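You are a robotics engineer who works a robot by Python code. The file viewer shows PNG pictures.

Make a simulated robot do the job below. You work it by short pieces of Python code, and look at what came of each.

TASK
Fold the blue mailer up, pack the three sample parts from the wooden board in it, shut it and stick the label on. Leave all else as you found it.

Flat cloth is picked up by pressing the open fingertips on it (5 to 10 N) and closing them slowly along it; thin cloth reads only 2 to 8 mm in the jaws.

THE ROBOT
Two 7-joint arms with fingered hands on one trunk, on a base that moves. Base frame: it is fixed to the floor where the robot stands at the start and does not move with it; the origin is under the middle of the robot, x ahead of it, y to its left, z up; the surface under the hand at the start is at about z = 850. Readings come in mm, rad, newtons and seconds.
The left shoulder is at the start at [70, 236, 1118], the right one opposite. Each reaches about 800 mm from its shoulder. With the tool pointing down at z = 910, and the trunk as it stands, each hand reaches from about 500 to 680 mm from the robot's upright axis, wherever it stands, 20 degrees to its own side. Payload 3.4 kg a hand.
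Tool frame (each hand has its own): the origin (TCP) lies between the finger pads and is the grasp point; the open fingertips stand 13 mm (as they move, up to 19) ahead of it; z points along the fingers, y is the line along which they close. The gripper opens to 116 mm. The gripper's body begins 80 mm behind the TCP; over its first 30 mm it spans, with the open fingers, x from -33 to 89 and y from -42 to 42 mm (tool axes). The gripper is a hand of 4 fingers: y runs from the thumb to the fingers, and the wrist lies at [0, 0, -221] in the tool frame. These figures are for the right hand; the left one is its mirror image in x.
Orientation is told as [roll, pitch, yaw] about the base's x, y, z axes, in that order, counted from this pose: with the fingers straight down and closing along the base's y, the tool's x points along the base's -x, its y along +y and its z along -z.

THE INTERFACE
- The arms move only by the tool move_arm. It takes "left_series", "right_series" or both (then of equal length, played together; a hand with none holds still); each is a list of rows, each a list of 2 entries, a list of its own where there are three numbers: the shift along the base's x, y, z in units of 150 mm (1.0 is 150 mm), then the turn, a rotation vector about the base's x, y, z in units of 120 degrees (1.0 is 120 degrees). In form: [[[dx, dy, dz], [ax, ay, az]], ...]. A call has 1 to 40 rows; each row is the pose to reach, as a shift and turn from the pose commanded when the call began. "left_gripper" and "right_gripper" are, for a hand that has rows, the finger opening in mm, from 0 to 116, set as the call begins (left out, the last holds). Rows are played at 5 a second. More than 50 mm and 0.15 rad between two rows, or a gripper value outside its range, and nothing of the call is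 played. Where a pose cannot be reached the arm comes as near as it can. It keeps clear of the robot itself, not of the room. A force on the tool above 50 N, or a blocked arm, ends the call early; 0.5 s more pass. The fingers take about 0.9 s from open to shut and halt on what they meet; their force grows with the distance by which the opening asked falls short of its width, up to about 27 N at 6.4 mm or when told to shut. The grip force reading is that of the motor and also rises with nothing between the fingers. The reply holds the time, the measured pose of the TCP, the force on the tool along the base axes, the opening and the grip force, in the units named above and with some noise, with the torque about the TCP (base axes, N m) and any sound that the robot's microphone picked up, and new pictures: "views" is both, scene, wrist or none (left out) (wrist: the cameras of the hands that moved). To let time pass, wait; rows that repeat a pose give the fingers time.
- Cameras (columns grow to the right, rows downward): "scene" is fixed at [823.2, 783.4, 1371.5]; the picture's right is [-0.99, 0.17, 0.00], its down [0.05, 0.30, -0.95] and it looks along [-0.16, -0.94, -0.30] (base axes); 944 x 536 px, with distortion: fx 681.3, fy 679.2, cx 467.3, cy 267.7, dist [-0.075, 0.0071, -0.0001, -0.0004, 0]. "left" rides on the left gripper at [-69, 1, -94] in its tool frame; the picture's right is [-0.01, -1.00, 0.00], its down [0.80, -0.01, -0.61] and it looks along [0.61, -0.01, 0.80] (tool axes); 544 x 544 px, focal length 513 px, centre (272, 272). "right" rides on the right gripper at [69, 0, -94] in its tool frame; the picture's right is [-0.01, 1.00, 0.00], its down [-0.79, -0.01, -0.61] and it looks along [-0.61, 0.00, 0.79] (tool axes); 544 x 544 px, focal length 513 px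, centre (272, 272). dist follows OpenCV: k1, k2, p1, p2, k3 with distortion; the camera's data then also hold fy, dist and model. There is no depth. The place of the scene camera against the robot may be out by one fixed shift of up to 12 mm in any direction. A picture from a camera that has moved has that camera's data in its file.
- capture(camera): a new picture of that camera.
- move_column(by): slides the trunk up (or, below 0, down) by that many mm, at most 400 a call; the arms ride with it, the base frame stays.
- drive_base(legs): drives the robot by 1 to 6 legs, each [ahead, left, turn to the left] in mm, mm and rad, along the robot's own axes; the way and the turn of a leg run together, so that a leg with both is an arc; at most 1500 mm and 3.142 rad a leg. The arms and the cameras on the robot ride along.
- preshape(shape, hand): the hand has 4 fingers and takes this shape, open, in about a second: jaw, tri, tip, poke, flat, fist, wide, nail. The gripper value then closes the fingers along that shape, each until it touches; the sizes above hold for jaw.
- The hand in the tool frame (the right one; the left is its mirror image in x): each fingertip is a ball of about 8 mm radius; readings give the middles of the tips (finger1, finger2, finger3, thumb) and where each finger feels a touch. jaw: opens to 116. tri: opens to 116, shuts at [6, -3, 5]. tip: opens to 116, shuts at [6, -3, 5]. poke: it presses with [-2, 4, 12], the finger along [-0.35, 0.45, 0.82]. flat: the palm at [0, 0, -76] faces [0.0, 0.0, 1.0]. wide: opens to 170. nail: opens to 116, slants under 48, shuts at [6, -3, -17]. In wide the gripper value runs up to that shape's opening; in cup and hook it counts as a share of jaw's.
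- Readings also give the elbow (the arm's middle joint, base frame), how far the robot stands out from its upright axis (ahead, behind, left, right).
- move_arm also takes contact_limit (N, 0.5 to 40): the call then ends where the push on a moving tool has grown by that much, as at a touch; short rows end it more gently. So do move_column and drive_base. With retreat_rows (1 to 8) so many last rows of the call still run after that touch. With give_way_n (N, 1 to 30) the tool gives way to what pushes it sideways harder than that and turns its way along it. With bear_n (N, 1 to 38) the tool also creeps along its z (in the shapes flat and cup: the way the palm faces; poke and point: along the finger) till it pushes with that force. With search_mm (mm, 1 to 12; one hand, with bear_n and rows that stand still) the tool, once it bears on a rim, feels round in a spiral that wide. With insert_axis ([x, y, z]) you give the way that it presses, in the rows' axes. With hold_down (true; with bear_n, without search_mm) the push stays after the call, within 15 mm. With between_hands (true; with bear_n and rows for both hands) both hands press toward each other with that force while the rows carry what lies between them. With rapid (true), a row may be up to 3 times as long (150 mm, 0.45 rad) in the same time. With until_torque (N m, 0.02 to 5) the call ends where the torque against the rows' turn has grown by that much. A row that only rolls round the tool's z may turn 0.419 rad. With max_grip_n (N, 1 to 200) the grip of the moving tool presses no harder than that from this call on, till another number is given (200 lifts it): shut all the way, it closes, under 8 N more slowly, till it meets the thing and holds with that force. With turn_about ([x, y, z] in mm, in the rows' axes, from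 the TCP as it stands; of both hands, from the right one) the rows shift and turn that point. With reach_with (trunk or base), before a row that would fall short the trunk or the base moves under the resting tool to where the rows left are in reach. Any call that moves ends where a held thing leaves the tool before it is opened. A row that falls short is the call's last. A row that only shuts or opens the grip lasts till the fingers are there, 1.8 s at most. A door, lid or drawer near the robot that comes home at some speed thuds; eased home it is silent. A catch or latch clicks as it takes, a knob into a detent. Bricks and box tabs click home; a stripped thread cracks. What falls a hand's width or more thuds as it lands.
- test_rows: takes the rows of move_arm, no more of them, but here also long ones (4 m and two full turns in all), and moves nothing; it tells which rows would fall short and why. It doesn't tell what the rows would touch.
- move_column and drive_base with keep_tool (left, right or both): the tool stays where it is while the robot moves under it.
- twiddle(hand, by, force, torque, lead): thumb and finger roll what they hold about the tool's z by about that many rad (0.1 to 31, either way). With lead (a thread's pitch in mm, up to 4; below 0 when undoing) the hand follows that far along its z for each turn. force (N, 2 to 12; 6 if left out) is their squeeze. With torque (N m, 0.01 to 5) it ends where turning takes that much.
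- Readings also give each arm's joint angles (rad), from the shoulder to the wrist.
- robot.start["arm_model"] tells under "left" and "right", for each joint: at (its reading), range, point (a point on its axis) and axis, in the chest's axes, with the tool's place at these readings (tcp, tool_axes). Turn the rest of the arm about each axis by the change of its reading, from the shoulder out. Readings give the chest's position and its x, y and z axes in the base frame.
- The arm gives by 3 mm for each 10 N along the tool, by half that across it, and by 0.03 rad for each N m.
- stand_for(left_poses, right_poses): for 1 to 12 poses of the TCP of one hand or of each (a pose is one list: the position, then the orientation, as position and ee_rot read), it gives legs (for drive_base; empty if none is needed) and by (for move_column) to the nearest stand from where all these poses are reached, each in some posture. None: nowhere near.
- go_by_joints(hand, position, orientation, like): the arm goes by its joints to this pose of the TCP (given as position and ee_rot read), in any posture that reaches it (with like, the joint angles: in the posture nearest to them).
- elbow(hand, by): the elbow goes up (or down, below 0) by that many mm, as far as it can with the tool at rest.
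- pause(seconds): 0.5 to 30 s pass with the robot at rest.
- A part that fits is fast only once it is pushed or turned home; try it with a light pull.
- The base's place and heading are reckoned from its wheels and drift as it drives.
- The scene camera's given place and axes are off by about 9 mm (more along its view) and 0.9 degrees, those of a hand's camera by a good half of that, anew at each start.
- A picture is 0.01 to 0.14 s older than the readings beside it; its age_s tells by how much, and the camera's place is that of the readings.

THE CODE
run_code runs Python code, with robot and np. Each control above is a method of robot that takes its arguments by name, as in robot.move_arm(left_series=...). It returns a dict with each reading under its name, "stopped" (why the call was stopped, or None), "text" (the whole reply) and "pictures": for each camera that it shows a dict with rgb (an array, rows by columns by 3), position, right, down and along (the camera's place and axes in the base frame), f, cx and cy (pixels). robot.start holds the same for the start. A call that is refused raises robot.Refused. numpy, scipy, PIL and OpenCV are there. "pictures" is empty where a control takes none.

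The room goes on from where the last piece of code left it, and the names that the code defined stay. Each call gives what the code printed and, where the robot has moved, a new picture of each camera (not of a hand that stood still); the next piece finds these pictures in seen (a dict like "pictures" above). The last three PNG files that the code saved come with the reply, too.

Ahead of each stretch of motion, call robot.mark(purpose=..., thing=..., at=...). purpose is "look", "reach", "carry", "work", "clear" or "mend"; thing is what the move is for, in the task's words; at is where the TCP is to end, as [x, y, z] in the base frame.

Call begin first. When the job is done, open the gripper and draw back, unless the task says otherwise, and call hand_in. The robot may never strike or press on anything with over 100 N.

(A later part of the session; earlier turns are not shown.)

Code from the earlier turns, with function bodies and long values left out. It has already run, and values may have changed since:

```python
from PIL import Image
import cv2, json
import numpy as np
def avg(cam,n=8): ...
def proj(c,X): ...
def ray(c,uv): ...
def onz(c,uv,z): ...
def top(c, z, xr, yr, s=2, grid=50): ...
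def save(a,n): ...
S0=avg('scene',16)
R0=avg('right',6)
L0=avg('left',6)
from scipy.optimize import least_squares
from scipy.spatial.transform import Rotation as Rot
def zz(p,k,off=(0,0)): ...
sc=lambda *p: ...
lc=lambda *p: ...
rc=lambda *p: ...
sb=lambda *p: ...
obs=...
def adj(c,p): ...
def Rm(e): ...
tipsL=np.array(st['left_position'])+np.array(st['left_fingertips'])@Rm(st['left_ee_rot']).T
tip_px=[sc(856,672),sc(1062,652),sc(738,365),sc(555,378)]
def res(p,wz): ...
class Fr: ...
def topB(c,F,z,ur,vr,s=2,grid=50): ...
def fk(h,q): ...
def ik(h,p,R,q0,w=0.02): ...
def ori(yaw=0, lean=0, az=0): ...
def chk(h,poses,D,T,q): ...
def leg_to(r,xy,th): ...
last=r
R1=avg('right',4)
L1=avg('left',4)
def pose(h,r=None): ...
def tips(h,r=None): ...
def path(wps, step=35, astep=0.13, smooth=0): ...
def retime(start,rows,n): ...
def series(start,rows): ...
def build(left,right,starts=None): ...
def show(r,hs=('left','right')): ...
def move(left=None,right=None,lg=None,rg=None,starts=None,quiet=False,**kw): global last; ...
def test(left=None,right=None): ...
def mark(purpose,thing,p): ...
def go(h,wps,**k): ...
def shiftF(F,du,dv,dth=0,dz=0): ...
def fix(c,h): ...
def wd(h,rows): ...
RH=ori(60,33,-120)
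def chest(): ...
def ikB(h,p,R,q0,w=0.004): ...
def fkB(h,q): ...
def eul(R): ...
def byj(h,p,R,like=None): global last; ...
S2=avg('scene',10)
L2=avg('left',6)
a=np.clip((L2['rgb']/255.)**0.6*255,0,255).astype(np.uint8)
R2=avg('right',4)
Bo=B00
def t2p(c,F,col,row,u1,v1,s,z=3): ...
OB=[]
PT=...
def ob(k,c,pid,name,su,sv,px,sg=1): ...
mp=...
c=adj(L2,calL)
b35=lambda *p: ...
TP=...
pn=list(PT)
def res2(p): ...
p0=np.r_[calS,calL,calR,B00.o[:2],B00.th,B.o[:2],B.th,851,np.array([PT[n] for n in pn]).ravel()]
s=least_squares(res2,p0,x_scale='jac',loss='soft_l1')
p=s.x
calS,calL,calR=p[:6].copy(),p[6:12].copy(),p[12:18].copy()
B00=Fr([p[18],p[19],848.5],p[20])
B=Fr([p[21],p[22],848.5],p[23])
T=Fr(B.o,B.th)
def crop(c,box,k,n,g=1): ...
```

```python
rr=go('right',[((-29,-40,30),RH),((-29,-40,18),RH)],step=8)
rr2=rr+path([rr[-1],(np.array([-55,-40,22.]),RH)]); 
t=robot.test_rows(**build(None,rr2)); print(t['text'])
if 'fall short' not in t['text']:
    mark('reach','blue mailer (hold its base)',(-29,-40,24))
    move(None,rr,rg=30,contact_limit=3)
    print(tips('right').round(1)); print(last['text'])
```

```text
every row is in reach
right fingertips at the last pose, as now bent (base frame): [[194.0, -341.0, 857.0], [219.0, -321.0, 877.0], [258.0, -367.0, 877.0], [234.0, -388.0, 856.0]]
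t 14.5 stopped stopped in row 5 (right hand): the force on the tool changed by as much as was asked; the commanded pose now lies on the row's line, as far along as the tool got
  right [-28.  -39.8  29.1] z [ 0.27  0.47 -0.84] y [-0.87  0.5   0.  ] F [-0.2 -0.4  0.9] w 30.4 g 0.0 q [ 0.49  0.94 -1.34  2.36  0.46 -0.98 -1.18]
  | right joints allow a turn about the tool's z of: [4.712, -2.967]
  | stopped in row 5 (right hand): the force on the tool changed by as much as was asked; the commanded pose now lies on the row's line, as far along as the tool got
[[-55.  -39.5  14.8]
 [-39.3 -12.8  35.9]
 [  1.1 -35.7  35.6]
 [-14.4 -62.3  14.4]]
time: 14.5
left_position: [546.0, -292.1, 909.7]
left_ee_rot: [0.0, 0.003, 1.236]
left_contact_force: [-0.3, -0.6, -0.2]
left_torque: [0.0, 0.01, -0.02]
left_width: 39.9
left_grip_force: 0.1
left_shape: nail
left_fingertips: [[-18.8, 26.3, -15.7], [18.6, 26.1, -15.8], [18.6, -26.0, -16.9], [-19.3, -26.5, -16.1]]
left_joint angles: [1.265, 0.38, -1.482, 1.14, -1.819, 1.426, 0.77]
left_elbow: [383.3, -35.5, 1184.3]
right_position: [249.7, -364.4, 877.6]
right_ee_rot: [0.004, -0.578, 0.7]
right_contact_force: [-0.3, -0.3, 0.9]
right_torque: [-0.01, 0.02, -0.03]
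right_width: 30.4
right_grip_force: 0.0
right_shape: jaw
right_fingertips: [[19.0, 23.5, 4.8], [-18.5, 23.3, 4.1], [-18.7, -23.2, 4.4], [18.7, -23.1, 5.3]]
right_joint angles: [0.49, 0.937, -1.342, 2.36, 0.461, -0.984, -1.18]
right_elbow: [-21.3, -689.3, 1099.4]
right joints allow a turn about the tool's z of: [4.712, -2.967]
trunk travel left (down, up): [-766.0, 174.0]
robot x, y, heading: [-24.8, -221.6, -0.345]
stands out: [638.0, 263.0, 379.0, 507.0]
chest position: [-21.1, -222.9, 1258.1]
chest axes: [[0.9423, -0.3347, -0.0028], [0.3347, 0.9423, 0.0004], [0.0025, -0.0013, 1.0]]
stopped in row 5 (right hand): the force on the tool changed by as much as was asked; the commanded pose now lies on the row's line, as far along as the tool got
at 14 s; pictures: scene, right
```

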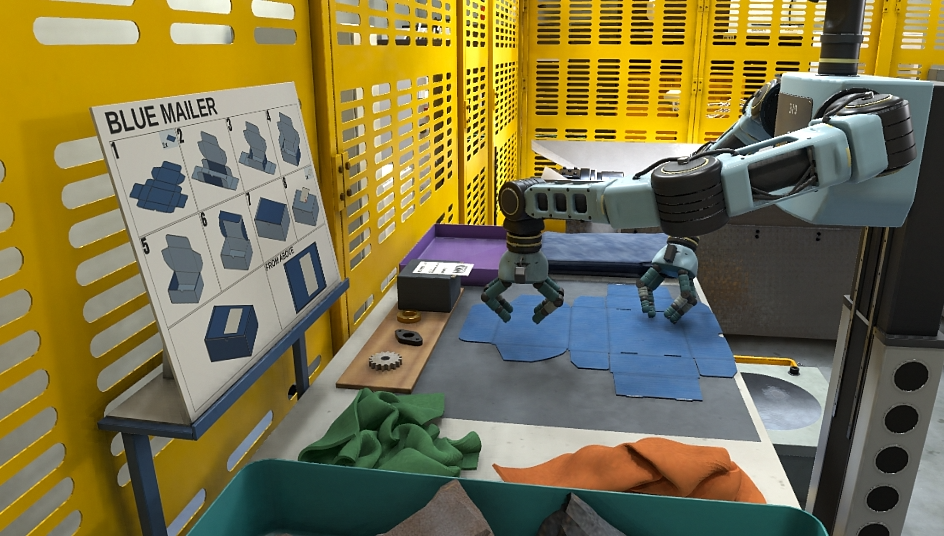

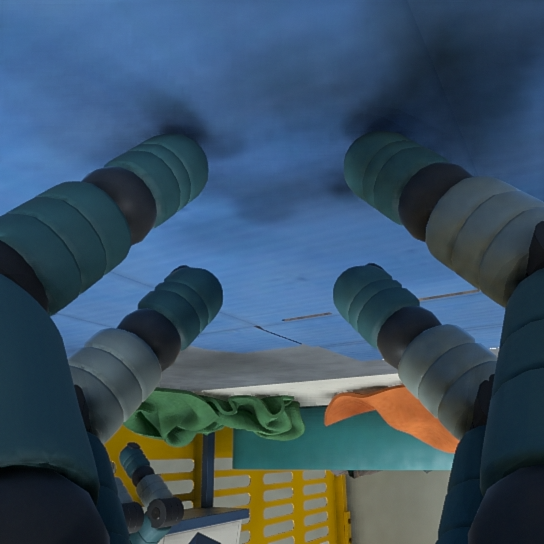

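```python
p0,R0_=pose('right')
mark('work','blue mailer (slide it to the edge)',p0+[-25,0,0])
rr=[(p0,R0_)]*2+path([(p0,R0_),(p0+[-25,0,0],R0_)],step=5)+[(p0+[-25,0,0],R0_)]*2
try:
    move(None,rr,bear_n=5,insert_axis=[0,0,-1])
except robot.Refused as e:
    print(e); move(None,rr,bear_n=5)
c=avg('left',3); save(topB(fix(c,'left'),B,3,(110,340),(0,200),4,10),'b.png')
```

```text
t 16.7 stopped None
  right [-53.6 -39.4  29.3] z [ 0.27  0.47 -0.84] y [-0.87  0.5  -0.  ] F [ 2.2 -0.9  6.3] w 29.8 g 0.0 q [ 0.44  0.96 -1.37  2.41  0.36 -1.   -1.14]
  | left_mean force: [-0.21, 0.15, 0.23]
  | right_mean force: [1.61, -1.27, 6.13]
  | right_touch: [[24.1, 24.3, 14.2], -, -, [23.5, -26.0, 14.0]]
  | right joints allow a turn about the tool's z of: [4.712, -2.967]
at 17 s; pictures: scene, right, b.png
```

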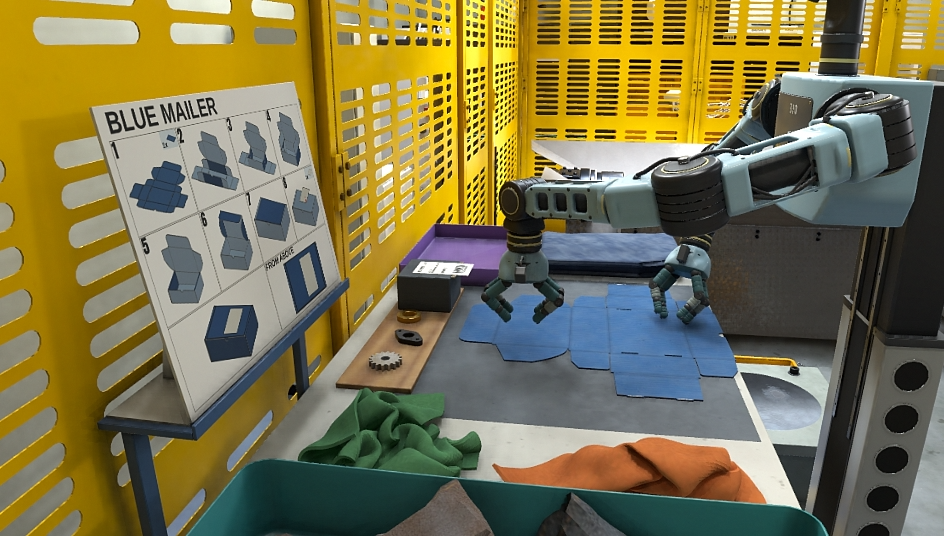

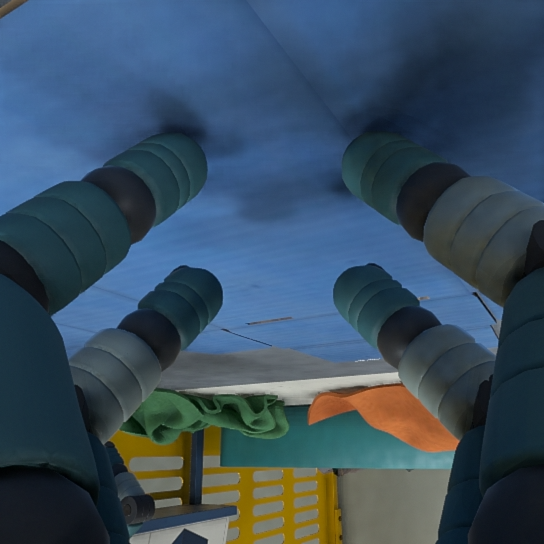

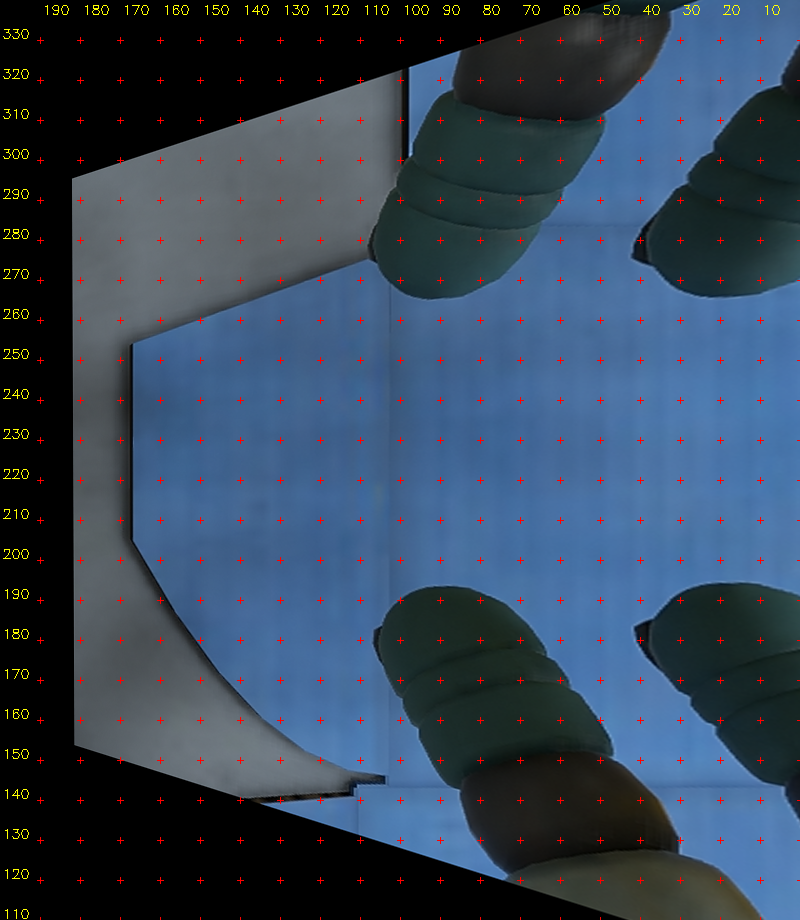

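```python
mark('reach','blue mailer (lid edge)',pose('left')[0]+[30,-40,0])
last=robot.drive_base(legs=[[30,-40,0]],keep_tool='right'); show(last)
L3=avg('left',4); R3=avg('right',4)
save(topB(fix(L3,'left'),B,4.4,(130,360),(-20,190),4,10),'b.png')
crop(R3,(100,100,450,330),5,'a.png',0.6)
```

```text
t 19.2 stopped None
  left [256.3  90.8  60.6] z [ 0. -0. -1.] y [-1.   -0.01  0.  ] F [0.2 0.2 0.2] w 39.9 g 0.1 q [ 1.26  0.38 -1.48  1.14 -1.82  1.43  0.77]
  right [-54.3 -38.4  28. ] z [ 0.27  0.47 -0.84] y [-0.87  0.5   0.  ] F [ 0.2 -1.   5.2] w 31.2 g 0.1 q [ 0.38  0.79 -1.42  2.4   0.21 -1.14 -1.07]
  | right_touch: [[23.3, 23.7, 14.2], -, -, [23.8, -24.9, 12.9]]
at 19 s; pictures: scene, left, b.png, a.png
```

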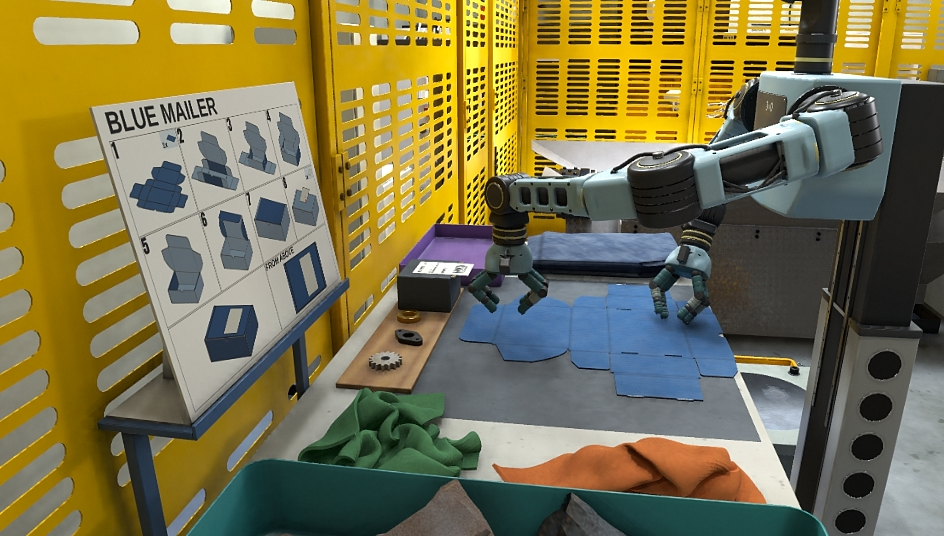

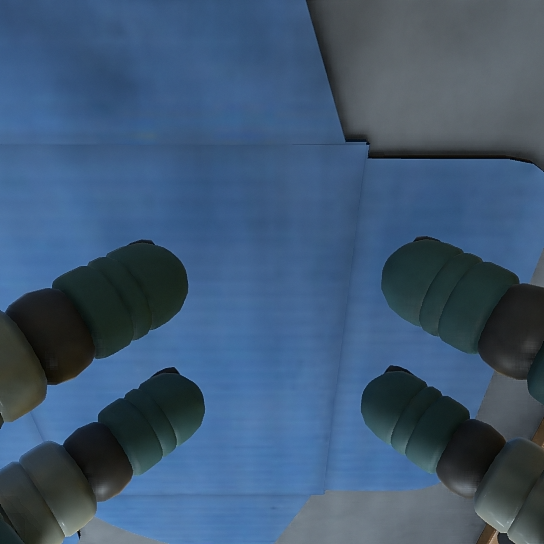

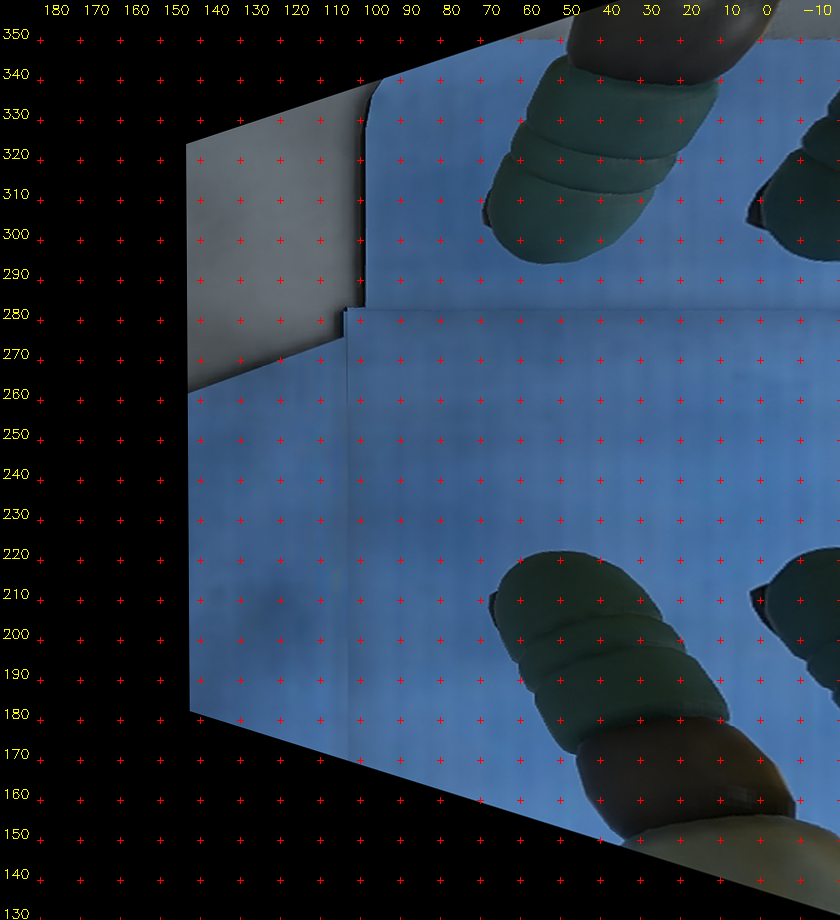

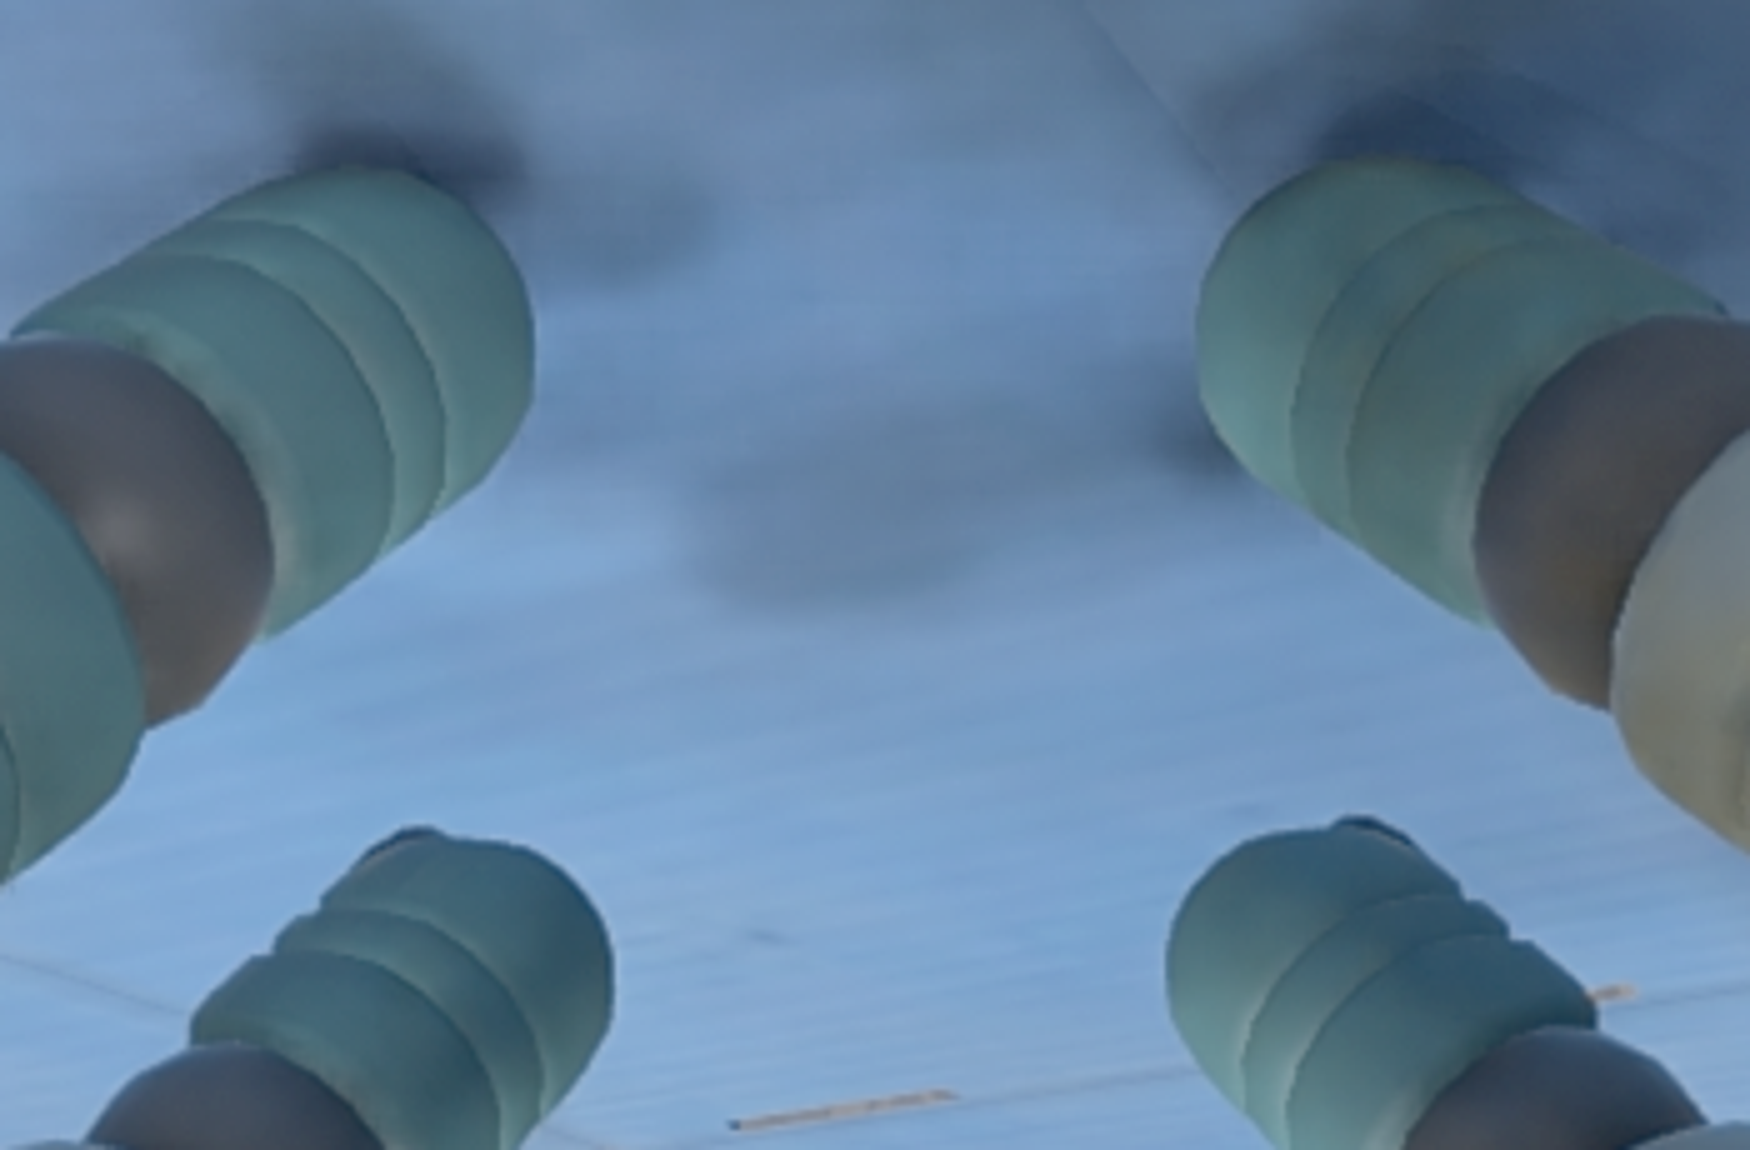

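```python
B=shiftF(B,-2,1,0,1.8); T=shiftF(T,-1,1,0,1.8); B00=shiftF(B00,0,0,0,1.8)
RLh=ori(90,6.5,-22)
def tcp_for(tip,R,off): return np.array(tip,float)-R@np.array(off,float)
f3=(18.7,-19,-16.5)
ll=go('left',[(tcp_for((283,117,22),RLh,f3),RLh)],step=15)
ll2=path([ll[-1],(tcp_for((282,117,5),RLh,f3),RLh)],step=4)
t=robot.test_rows(**build(ll+ll2,None)); print(t['text'])
if 'fall short' not in t['text']:
    mark('reach','blue mailer (lid edge)',ll2[-1][0])
    move(ll,lg=26,quiet=True); print(last['left_fingertips'],tips('left').round(1))
    f3=last['left_fingertips'][2]
    move(go('left',[(tcp_for((282,117,5),RLh,f3),RLh)],step=3),contact_limit=2); print(tips('left').round(1))
```

```text
every row is in reach
left fingertips at the last pose, as now bent (base frame): [[563.0, -270.0, 861.0], [550.0, -306.0, 860.0], [599.0, -323.0, 854.0], [612.0, -288.0, 856.0]]
[[-19.3, 20.7, -17.1], [19.3, 20.7, -16.8], [18.8, -21.4, -16.6], [-18.9, -21.0, -17.1]] [[244.8 153.9  29. ]
 [244.9 115.3  27. ]
 [286.7 116.1  22.4]
 [286.3 153.7  24.6]]
t 22.8 stopped stopped in row 7 (left hand): the force on the tool changed by as much as was asked; the commanded pose now lies on the row's line, as far along as the tool got
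  left [258.5 136.7  -5.5] z [-0.1   0.04 -0.99] y [-0.99  0.    0.1 ] F [-0.9 -0.5 -0.2] w 26.0 g 0.0 q [ 1.19  0.29 -1.51  0.81 -1.79  1.39  0.53]
  | left_touch: [-, -, [22.8, -19.5, -9.6], -]
  | left joints allow a turn about the tool's z of: [3.491, -2.443]
  | stopped in row 7 (left hand): the force on the tool changed by as much as was asked; the commanded pose now lies on the row's line, as far along as the tool got
[[239.8 155.3  14.4]
 [239.6 116.8  12.6]
 [281.1 116.6   9.5]
 [281.3 154.8  10.1]]
at 23 s; pictures: scene, left
```

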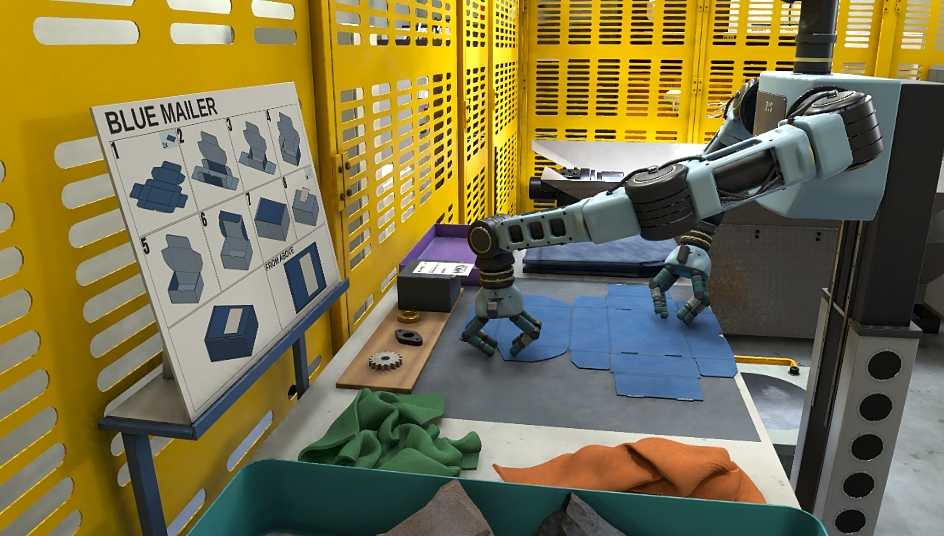

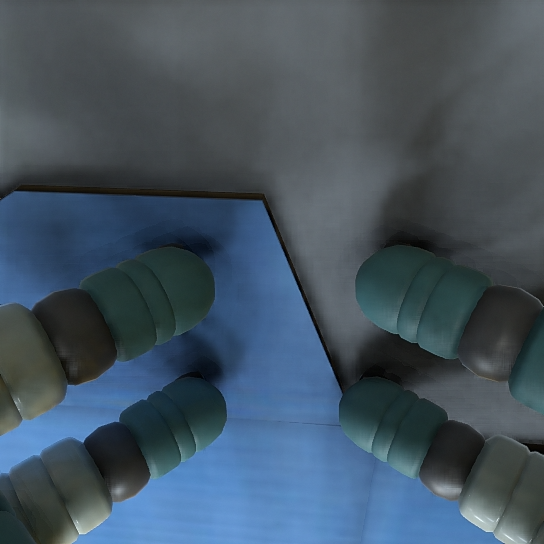

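```python
mark('work','blue mailer (lift the lid edge)',pose('left')[0]+[-8,0,0])
pr=pose('right')
move(None,[pr]*4,bear_n=13,insert_axis=[0,0,-1],hold_down=True)
p0,R0_=pose('left')
ll=[(p0+[-k*1.5,0,-0.5],R0_) for k in range(0,8)]
move(ll,contact_limit=4); print(tips('left').round(1),last['left_fingertips'][2])
c=avg('left',5); crop(c,(280,300,480,480),6,'a.png',0.55)
```

```text
t 24.1 stopped None
  right [-50.6 -40.3  25.8] z [ 0.28  0.47 -0.84] y [-0.87  0.5  -0.  ] F [ 0.4 -1.6 10.9] w 25.8 g 0.0 q [ 0.38  0.79 -1.42  2.4   0.21 -1.14 -1.07]
  | left_mean force: [0.24, -0.14, 1.11]
  | left_touch: [-, -, [22.6, -19.3, -7.9], -]
  | right_mean force: [1.09, -0.92, 11.07]
  | right_still pressing with: 13
  | right_touch: [[23.4, 17.4, 12.4], -, -, [21.8, -21.4, 13.5]]
  | right joints allow a turn about the tool's z of: [4.014, -3.316]
t 26.1 stopped stopped in row 7 (left hand): the force on the tool changed by as much as was asked; the commanded pose now lies on the row's line, as far along as the tool got
  left [254.5 136.7  -4.7] z [-0.1   0.04 -0.99] y [-0.99  0.    0.1 ] F [3.5 0.6 1.3] w 25.9 g 0.1 q [ 1.18  0.32 -1.51  0.86 -1.79  1.39  0.56]
  | left_touch: [-, -, [22.1, -20.6, -8.8], -]
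  | right_still pressing with: 13
  | right_touch: [[22.9, 25.6, 14.0], -, -, [24.5, -24.7, 12.2]]
  | left joints allow a turn about the tool's z of: [3.491, -2.443]
  | stopped in row 7 (left hand): the force on the tool changed by as much as was asked; the commanded pose now lies on the row's line, as far along as the tool got
[[235.7 155.3  15.2]
 [235.5 116.8  13.4]
 [277.8 117.    9.4]
 [277.2 154.9  10.9]] [19.0, -21.8, -17.2]
at 26 s; pictures: scene, left, a.png
```

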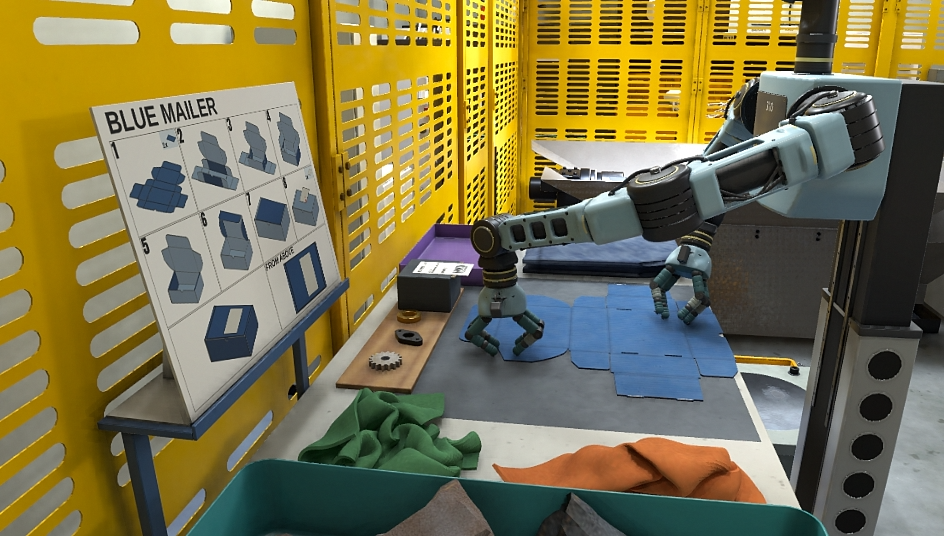

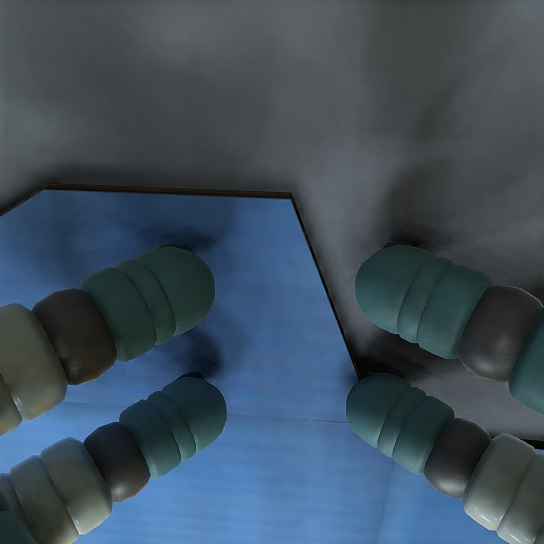

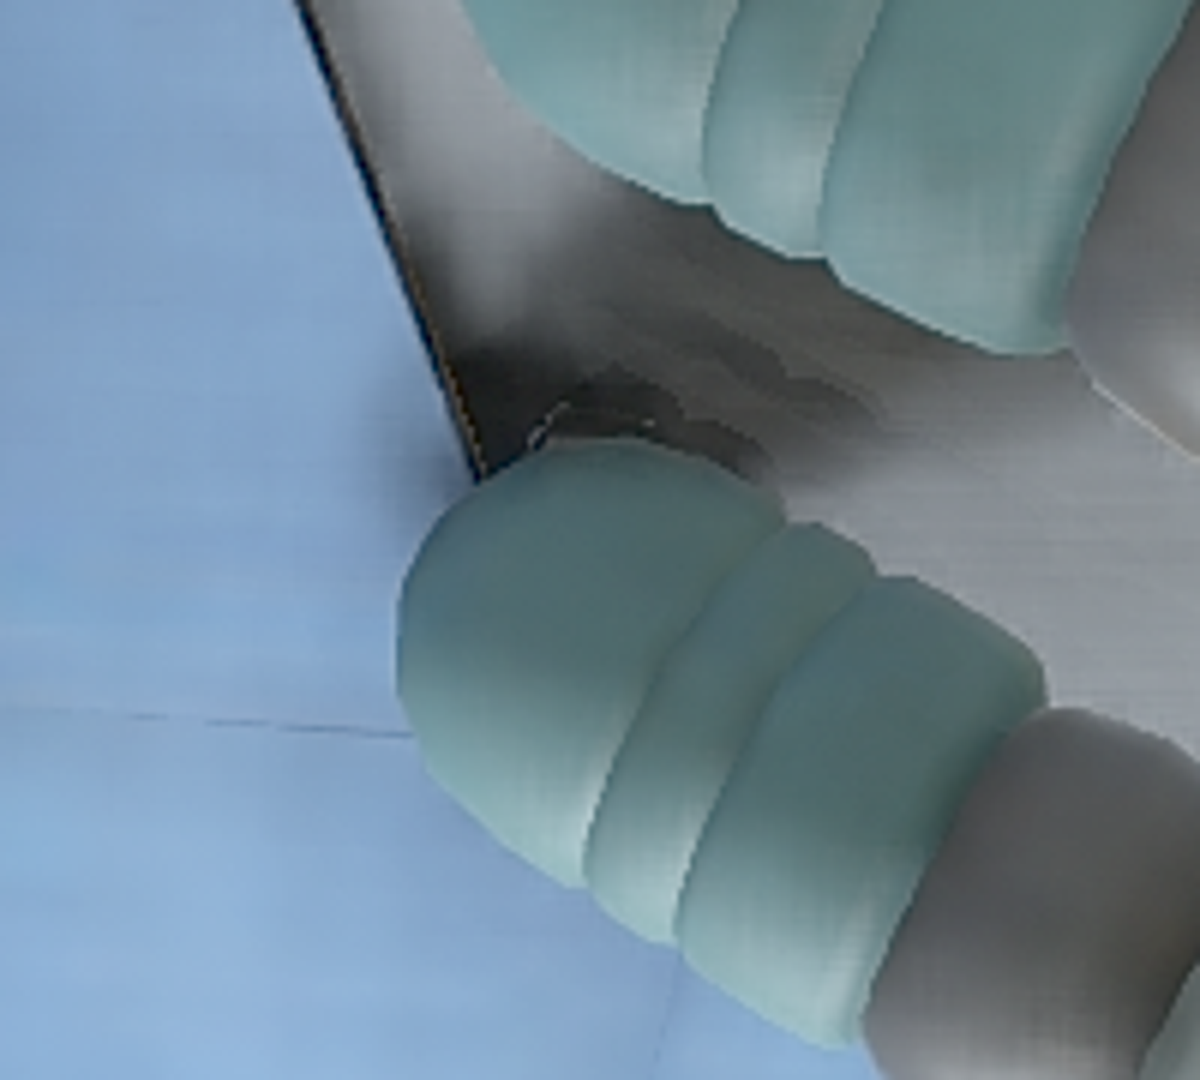

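```python
def vB(v): return [float(x) for x in B.R@np.array(v,float)/np.linalg.norm(v)]
p0,R0_=pose('left'); rad=203
ll=[(p0+[-(rad-np.sqrt(rad**2-z*z)),0,z],R0_) for z in (1,2.5,5,8,12,16,20,25,25)]
mark('work','blue mailer (raise back wall and lid)',ll[-1][0])
move(ll,bear_n=3.5,insert_axis=vB([-1,0,0])); print(tips('left').round(1),last['left_fingertips'][2])
```

```text
t 28.5 stopped None
  left [253.4 137.9  18.8] z [-0.1   0.04 -0.99] y [-0.99 -0.    0.1 ] F [ 4.8  2.1 -0.7] w 26.0 g 0.0 q [ 1.22  0.36 -1.5   0.94 -1.78  1.44  0.59]
  | left_touch: [-, -, [23.2, -18.4, -9.4], -]
  | right_still pressing with: 13
  | right_touch: [[22.6, 26.2, 13.6], -, -, [22.9, -25.8, 13.9]]
  | left joints allow a turn about the tool's z of: [3.491, -2.443]
[[234.6 156.4  38.8]
 [234.5 117.9  36.8]
 [275.7 118.7  32.7]
 [276.1 156.1  34.5]] [18.6, -20.7, -17.0]
at 28 s; pictures: scene, left
```

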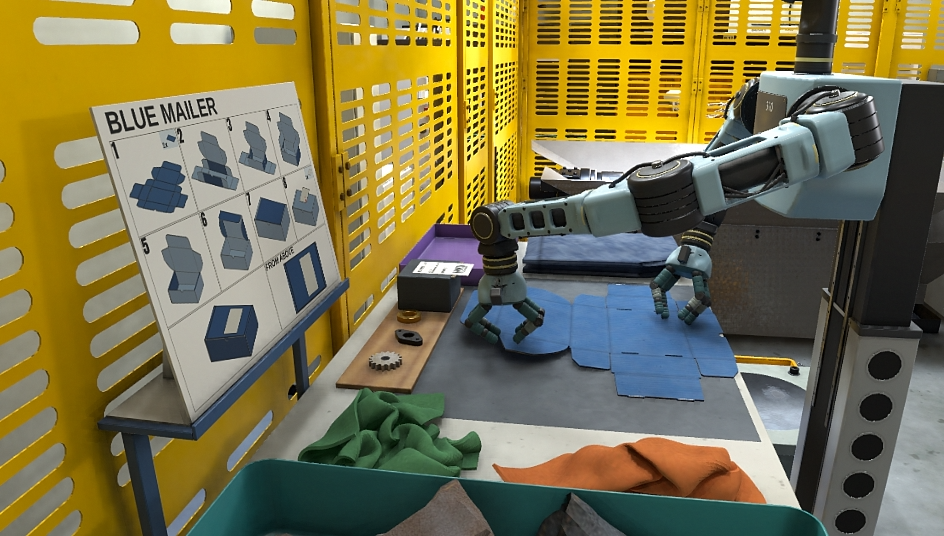

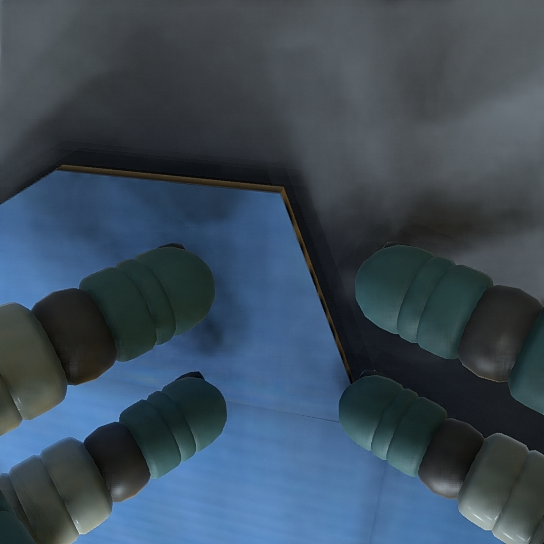

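```python
def rotm(ax,deg): return Rot.from_rotvec(np.array(ax,float)*np.radians(deg)).as_matrix()
def hinge(M,pt,ax,deg):
    R=rotm(ax,deg); H=np.eye(4); H[:3,:3]=R; H[:3,3]=np.array(pt)-R@np.array(pt); return M@H
ZT=2.2
def panels(a):
    g=lambda k:a.get(k,0); I=np.eye(4); P={}
    def add(n,M,pts): X=np.array([[u,v,ZT,1] for u,v in pts]); P[n]=(X@M.T)[:,:3]
    add('base',I,[(72.2,113.5),(72.2,-113.5),(-72.2,-113.5),(-72.2,113.5)])
    for su,w in((1,'back'),(-1,'front')):
        M=hinge(I,(su*72.2,0,1.1),(0,-su,0),g(w))
        add(w,M,[(su*72.2,110.4),(su*143.9,110.4),(su*143.9,-110.4),(su*72.2,-110.4)])
        for sv,s_ in((1,'L'),(-1,'R')):
            E=hinge(M,(0,sv*110.4,1.1),(sv,0,0),g('ear'+w[0].upper()+s_))
            add('ear'+w[0].upper()+s_,E,[(su*u,sv*v) for u,v in[(74.7,110.4),(74.7,173),(78.7,177.3),(127,177.3),(140,153.5),(142,110.4)]])
        if su==1:
            Ml=hinge(M,(143.9,0,1.1),(0,-1,0),g('lid')); add('lid',Ml,[(143.9,102.6),(284.6,102.6),(284.6,-102.6),(143.9,-102.6)])
            add('tuck',hinge(Ml,(284.6,0,1.1),(0,-1,0),g('tuck')),[(284.6,97.5),(334,97.5),(346,92),(352,80),(352,-80),(346,-92),(334,-97.5),(284.6,-97.5)])
            for sv,s_ in((1,'L'),(-1,'R')):
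                add('dust'+s_,hinge(Ml,(0,sv*102.6,1.1),(sv,0,0),g('dust'+s_)),[(u,sv*v) for u,v in[(146,102.6),(147.5,111),(153,123),(161,134),(173,145),(188,156),(206.2,166.7),(255.2,166.7),(277.5,102.6)]])
    for sv,s_ in((1,'L'),(-1,'R')):
        M=hinge(I,(0,sv*113.5,1.1),(sv,0,0),g('side'+s_)); add('side'+s_,M,[(73,sv*113.5),(73,sv*187.7),(-73,sv*187.7),(-73,sv*113.5)])
        M=hinge(M,(0,sv*187.7,1.1),(sv,0,0),g('strip'+s_)); add('strip'+s_,M,[(69,sv*187.7),(69,sv*194.2),(-69,sv*194.2),(-69,sv*187.7)])
        M=hinge(M,(0,sv*194.2,1.1),(sv,0,0),g('inner'+s_)); add('inner'+s_,M,[(69,sv*194.2),(66,sv*264.8),(-66,sv*264.8),(-69,sv*194.2)])
    return P
def overlay(c,h,a,box=None,k=2,n='a.png',g=0.8,only=None,F=None):
    F=F or B; cc=fix(c,h); H_,W_=c['rgb'].shape[:2]; box=box or (0,0,W_,H_)
    im=np.clip((c['rgb']/255.)**g*255,0,255).astype(np.uint8)
    im=np.array(Image.fromarray(im).crop(box).resize((int((box[2]-box[0])*k),int((box[3]-box[1])*k)),Image.BICUBIC))
    for nme,X in (panels(a).items() if a is not None else []):
        if only and nme not in only: continue
        for i in range(len(X)):
            seg=np.linspace(X[i],X[(i+1)%len(X)],12); uv=(proj(cc,F.w(seg))-box[:2]+0.5)*k-0.5
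            for j in range(11):
                if np.abs(uv[j:j+2]).max()<5000: cv2.line(im,tuple(int(round(x*8)) for x in uv[j]),tuple(int(round(x*8)) for x in uv[j+1]),(255,255,0),1,cv2.LINE_AA,3)
    save(im,n)
S=avg('scene',6)
overlay(S,'scene',None,(440,260,760,410),5,'a.png')
overlay(S,'scene',{'back':3,'lid':6},(440,260,760,410),5,'b.png')
```

```text
at 28 s; pictures: a.png, b.png
```

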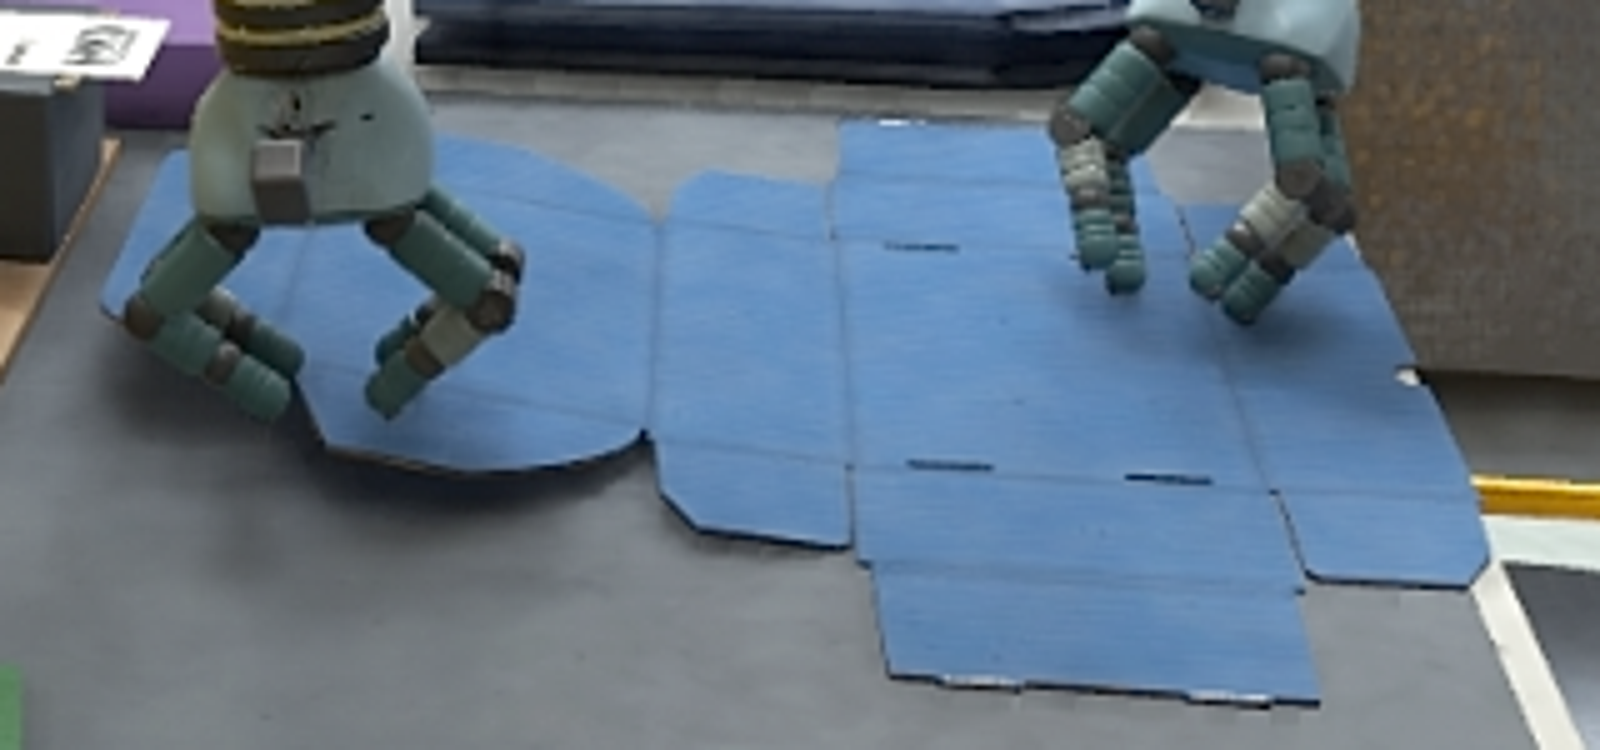

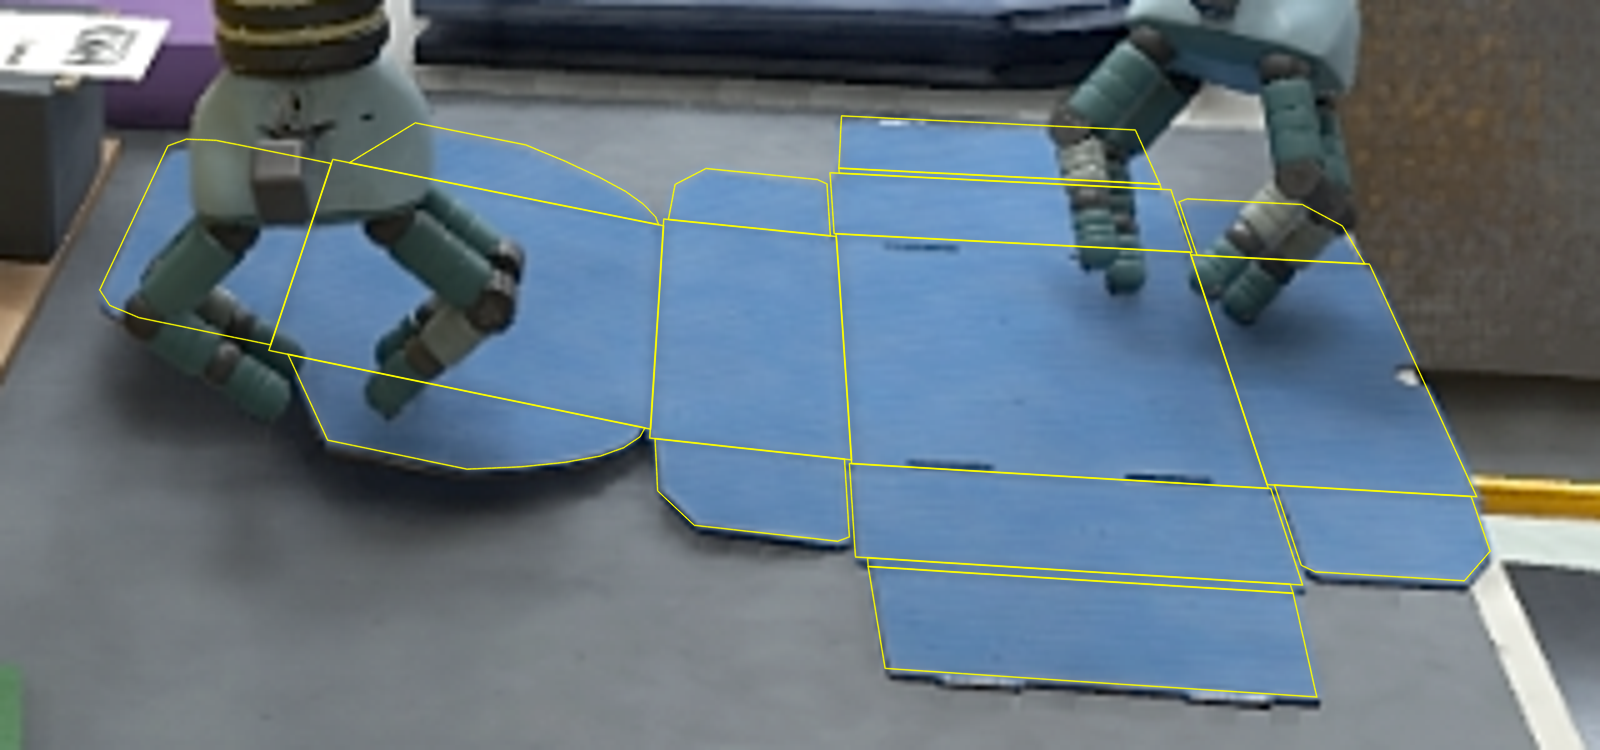

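```python
p0,R0_=pose('left'); H0=np.array([72.2,0,1.1])
def pol(x,H=H0): d=np.array(x)-H; return np.hypot(d[0],d[2]),np.degrees(np.arctan2(d[2],d[0]))
nail=tips('left')[2]+R0_@np.array([4.5,2,8.5]); r0,a0=pol(nail); print(r0,a0)
def arcp(r,a,v,H=H0): return np.array([H[0]+r*np.cos(np.radians(a)),v,H[2]+r*np.sin(np.radians(a))])
ll=[(p0+arcp(r0-0.09*(a-a0),a,nail[1])-nail,R0_) for a in np.linspace(a0,28,16)[1:]]; ll.append(ll[-1])
mark('work','blue mailer (raise back wall and lid)',ll[-1][0])
move(ll,bear_n=3,insert_axis=vB([-np.cos(.3),0,-np.sin(.3)])); print(tips('left').round(1),last['left_fingertips'][2])
nail=tips('left')[2]+R0_@np.array([4.5,2,8.5]); print(pol(nail))
S=avg('scene',6)
overlay(S,'scene',{'back':20,'lid':12},(440,220,760,410),5,'b.png')
```

```text
201.99019455586492 6.598196418428855
t 32.0 stopped None
  left [223.3 135.9  87.6] z [-0.1   0.04 -0.99] y [-0.99  0.    0.1 ] F [ 0.   0.9 -0.1] w 26.0 g 0.1 q [ 1.3   0.53 -1.47  1.3  -1.75  1.58  0.75]
  | right_still pressing with: 13
  | right_touch: [[22.9, 24.6, 14.1], -, -, [22.6, -25.0, 13.7]]
  | left joints allow a turn about the tool's z of: [3.665, -2.269]
[[204.6 154.5 107.5]
 [204.3 116.  105.6]
 [246.2 116.8 102.5]
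 [246.1 154.  103.2]] [18.3, -21.3, -18.0]
(np.float64(194.76434660578332), np.float64(28.513596630632108))
at 32 s; pictures: scene, left, b.png
```

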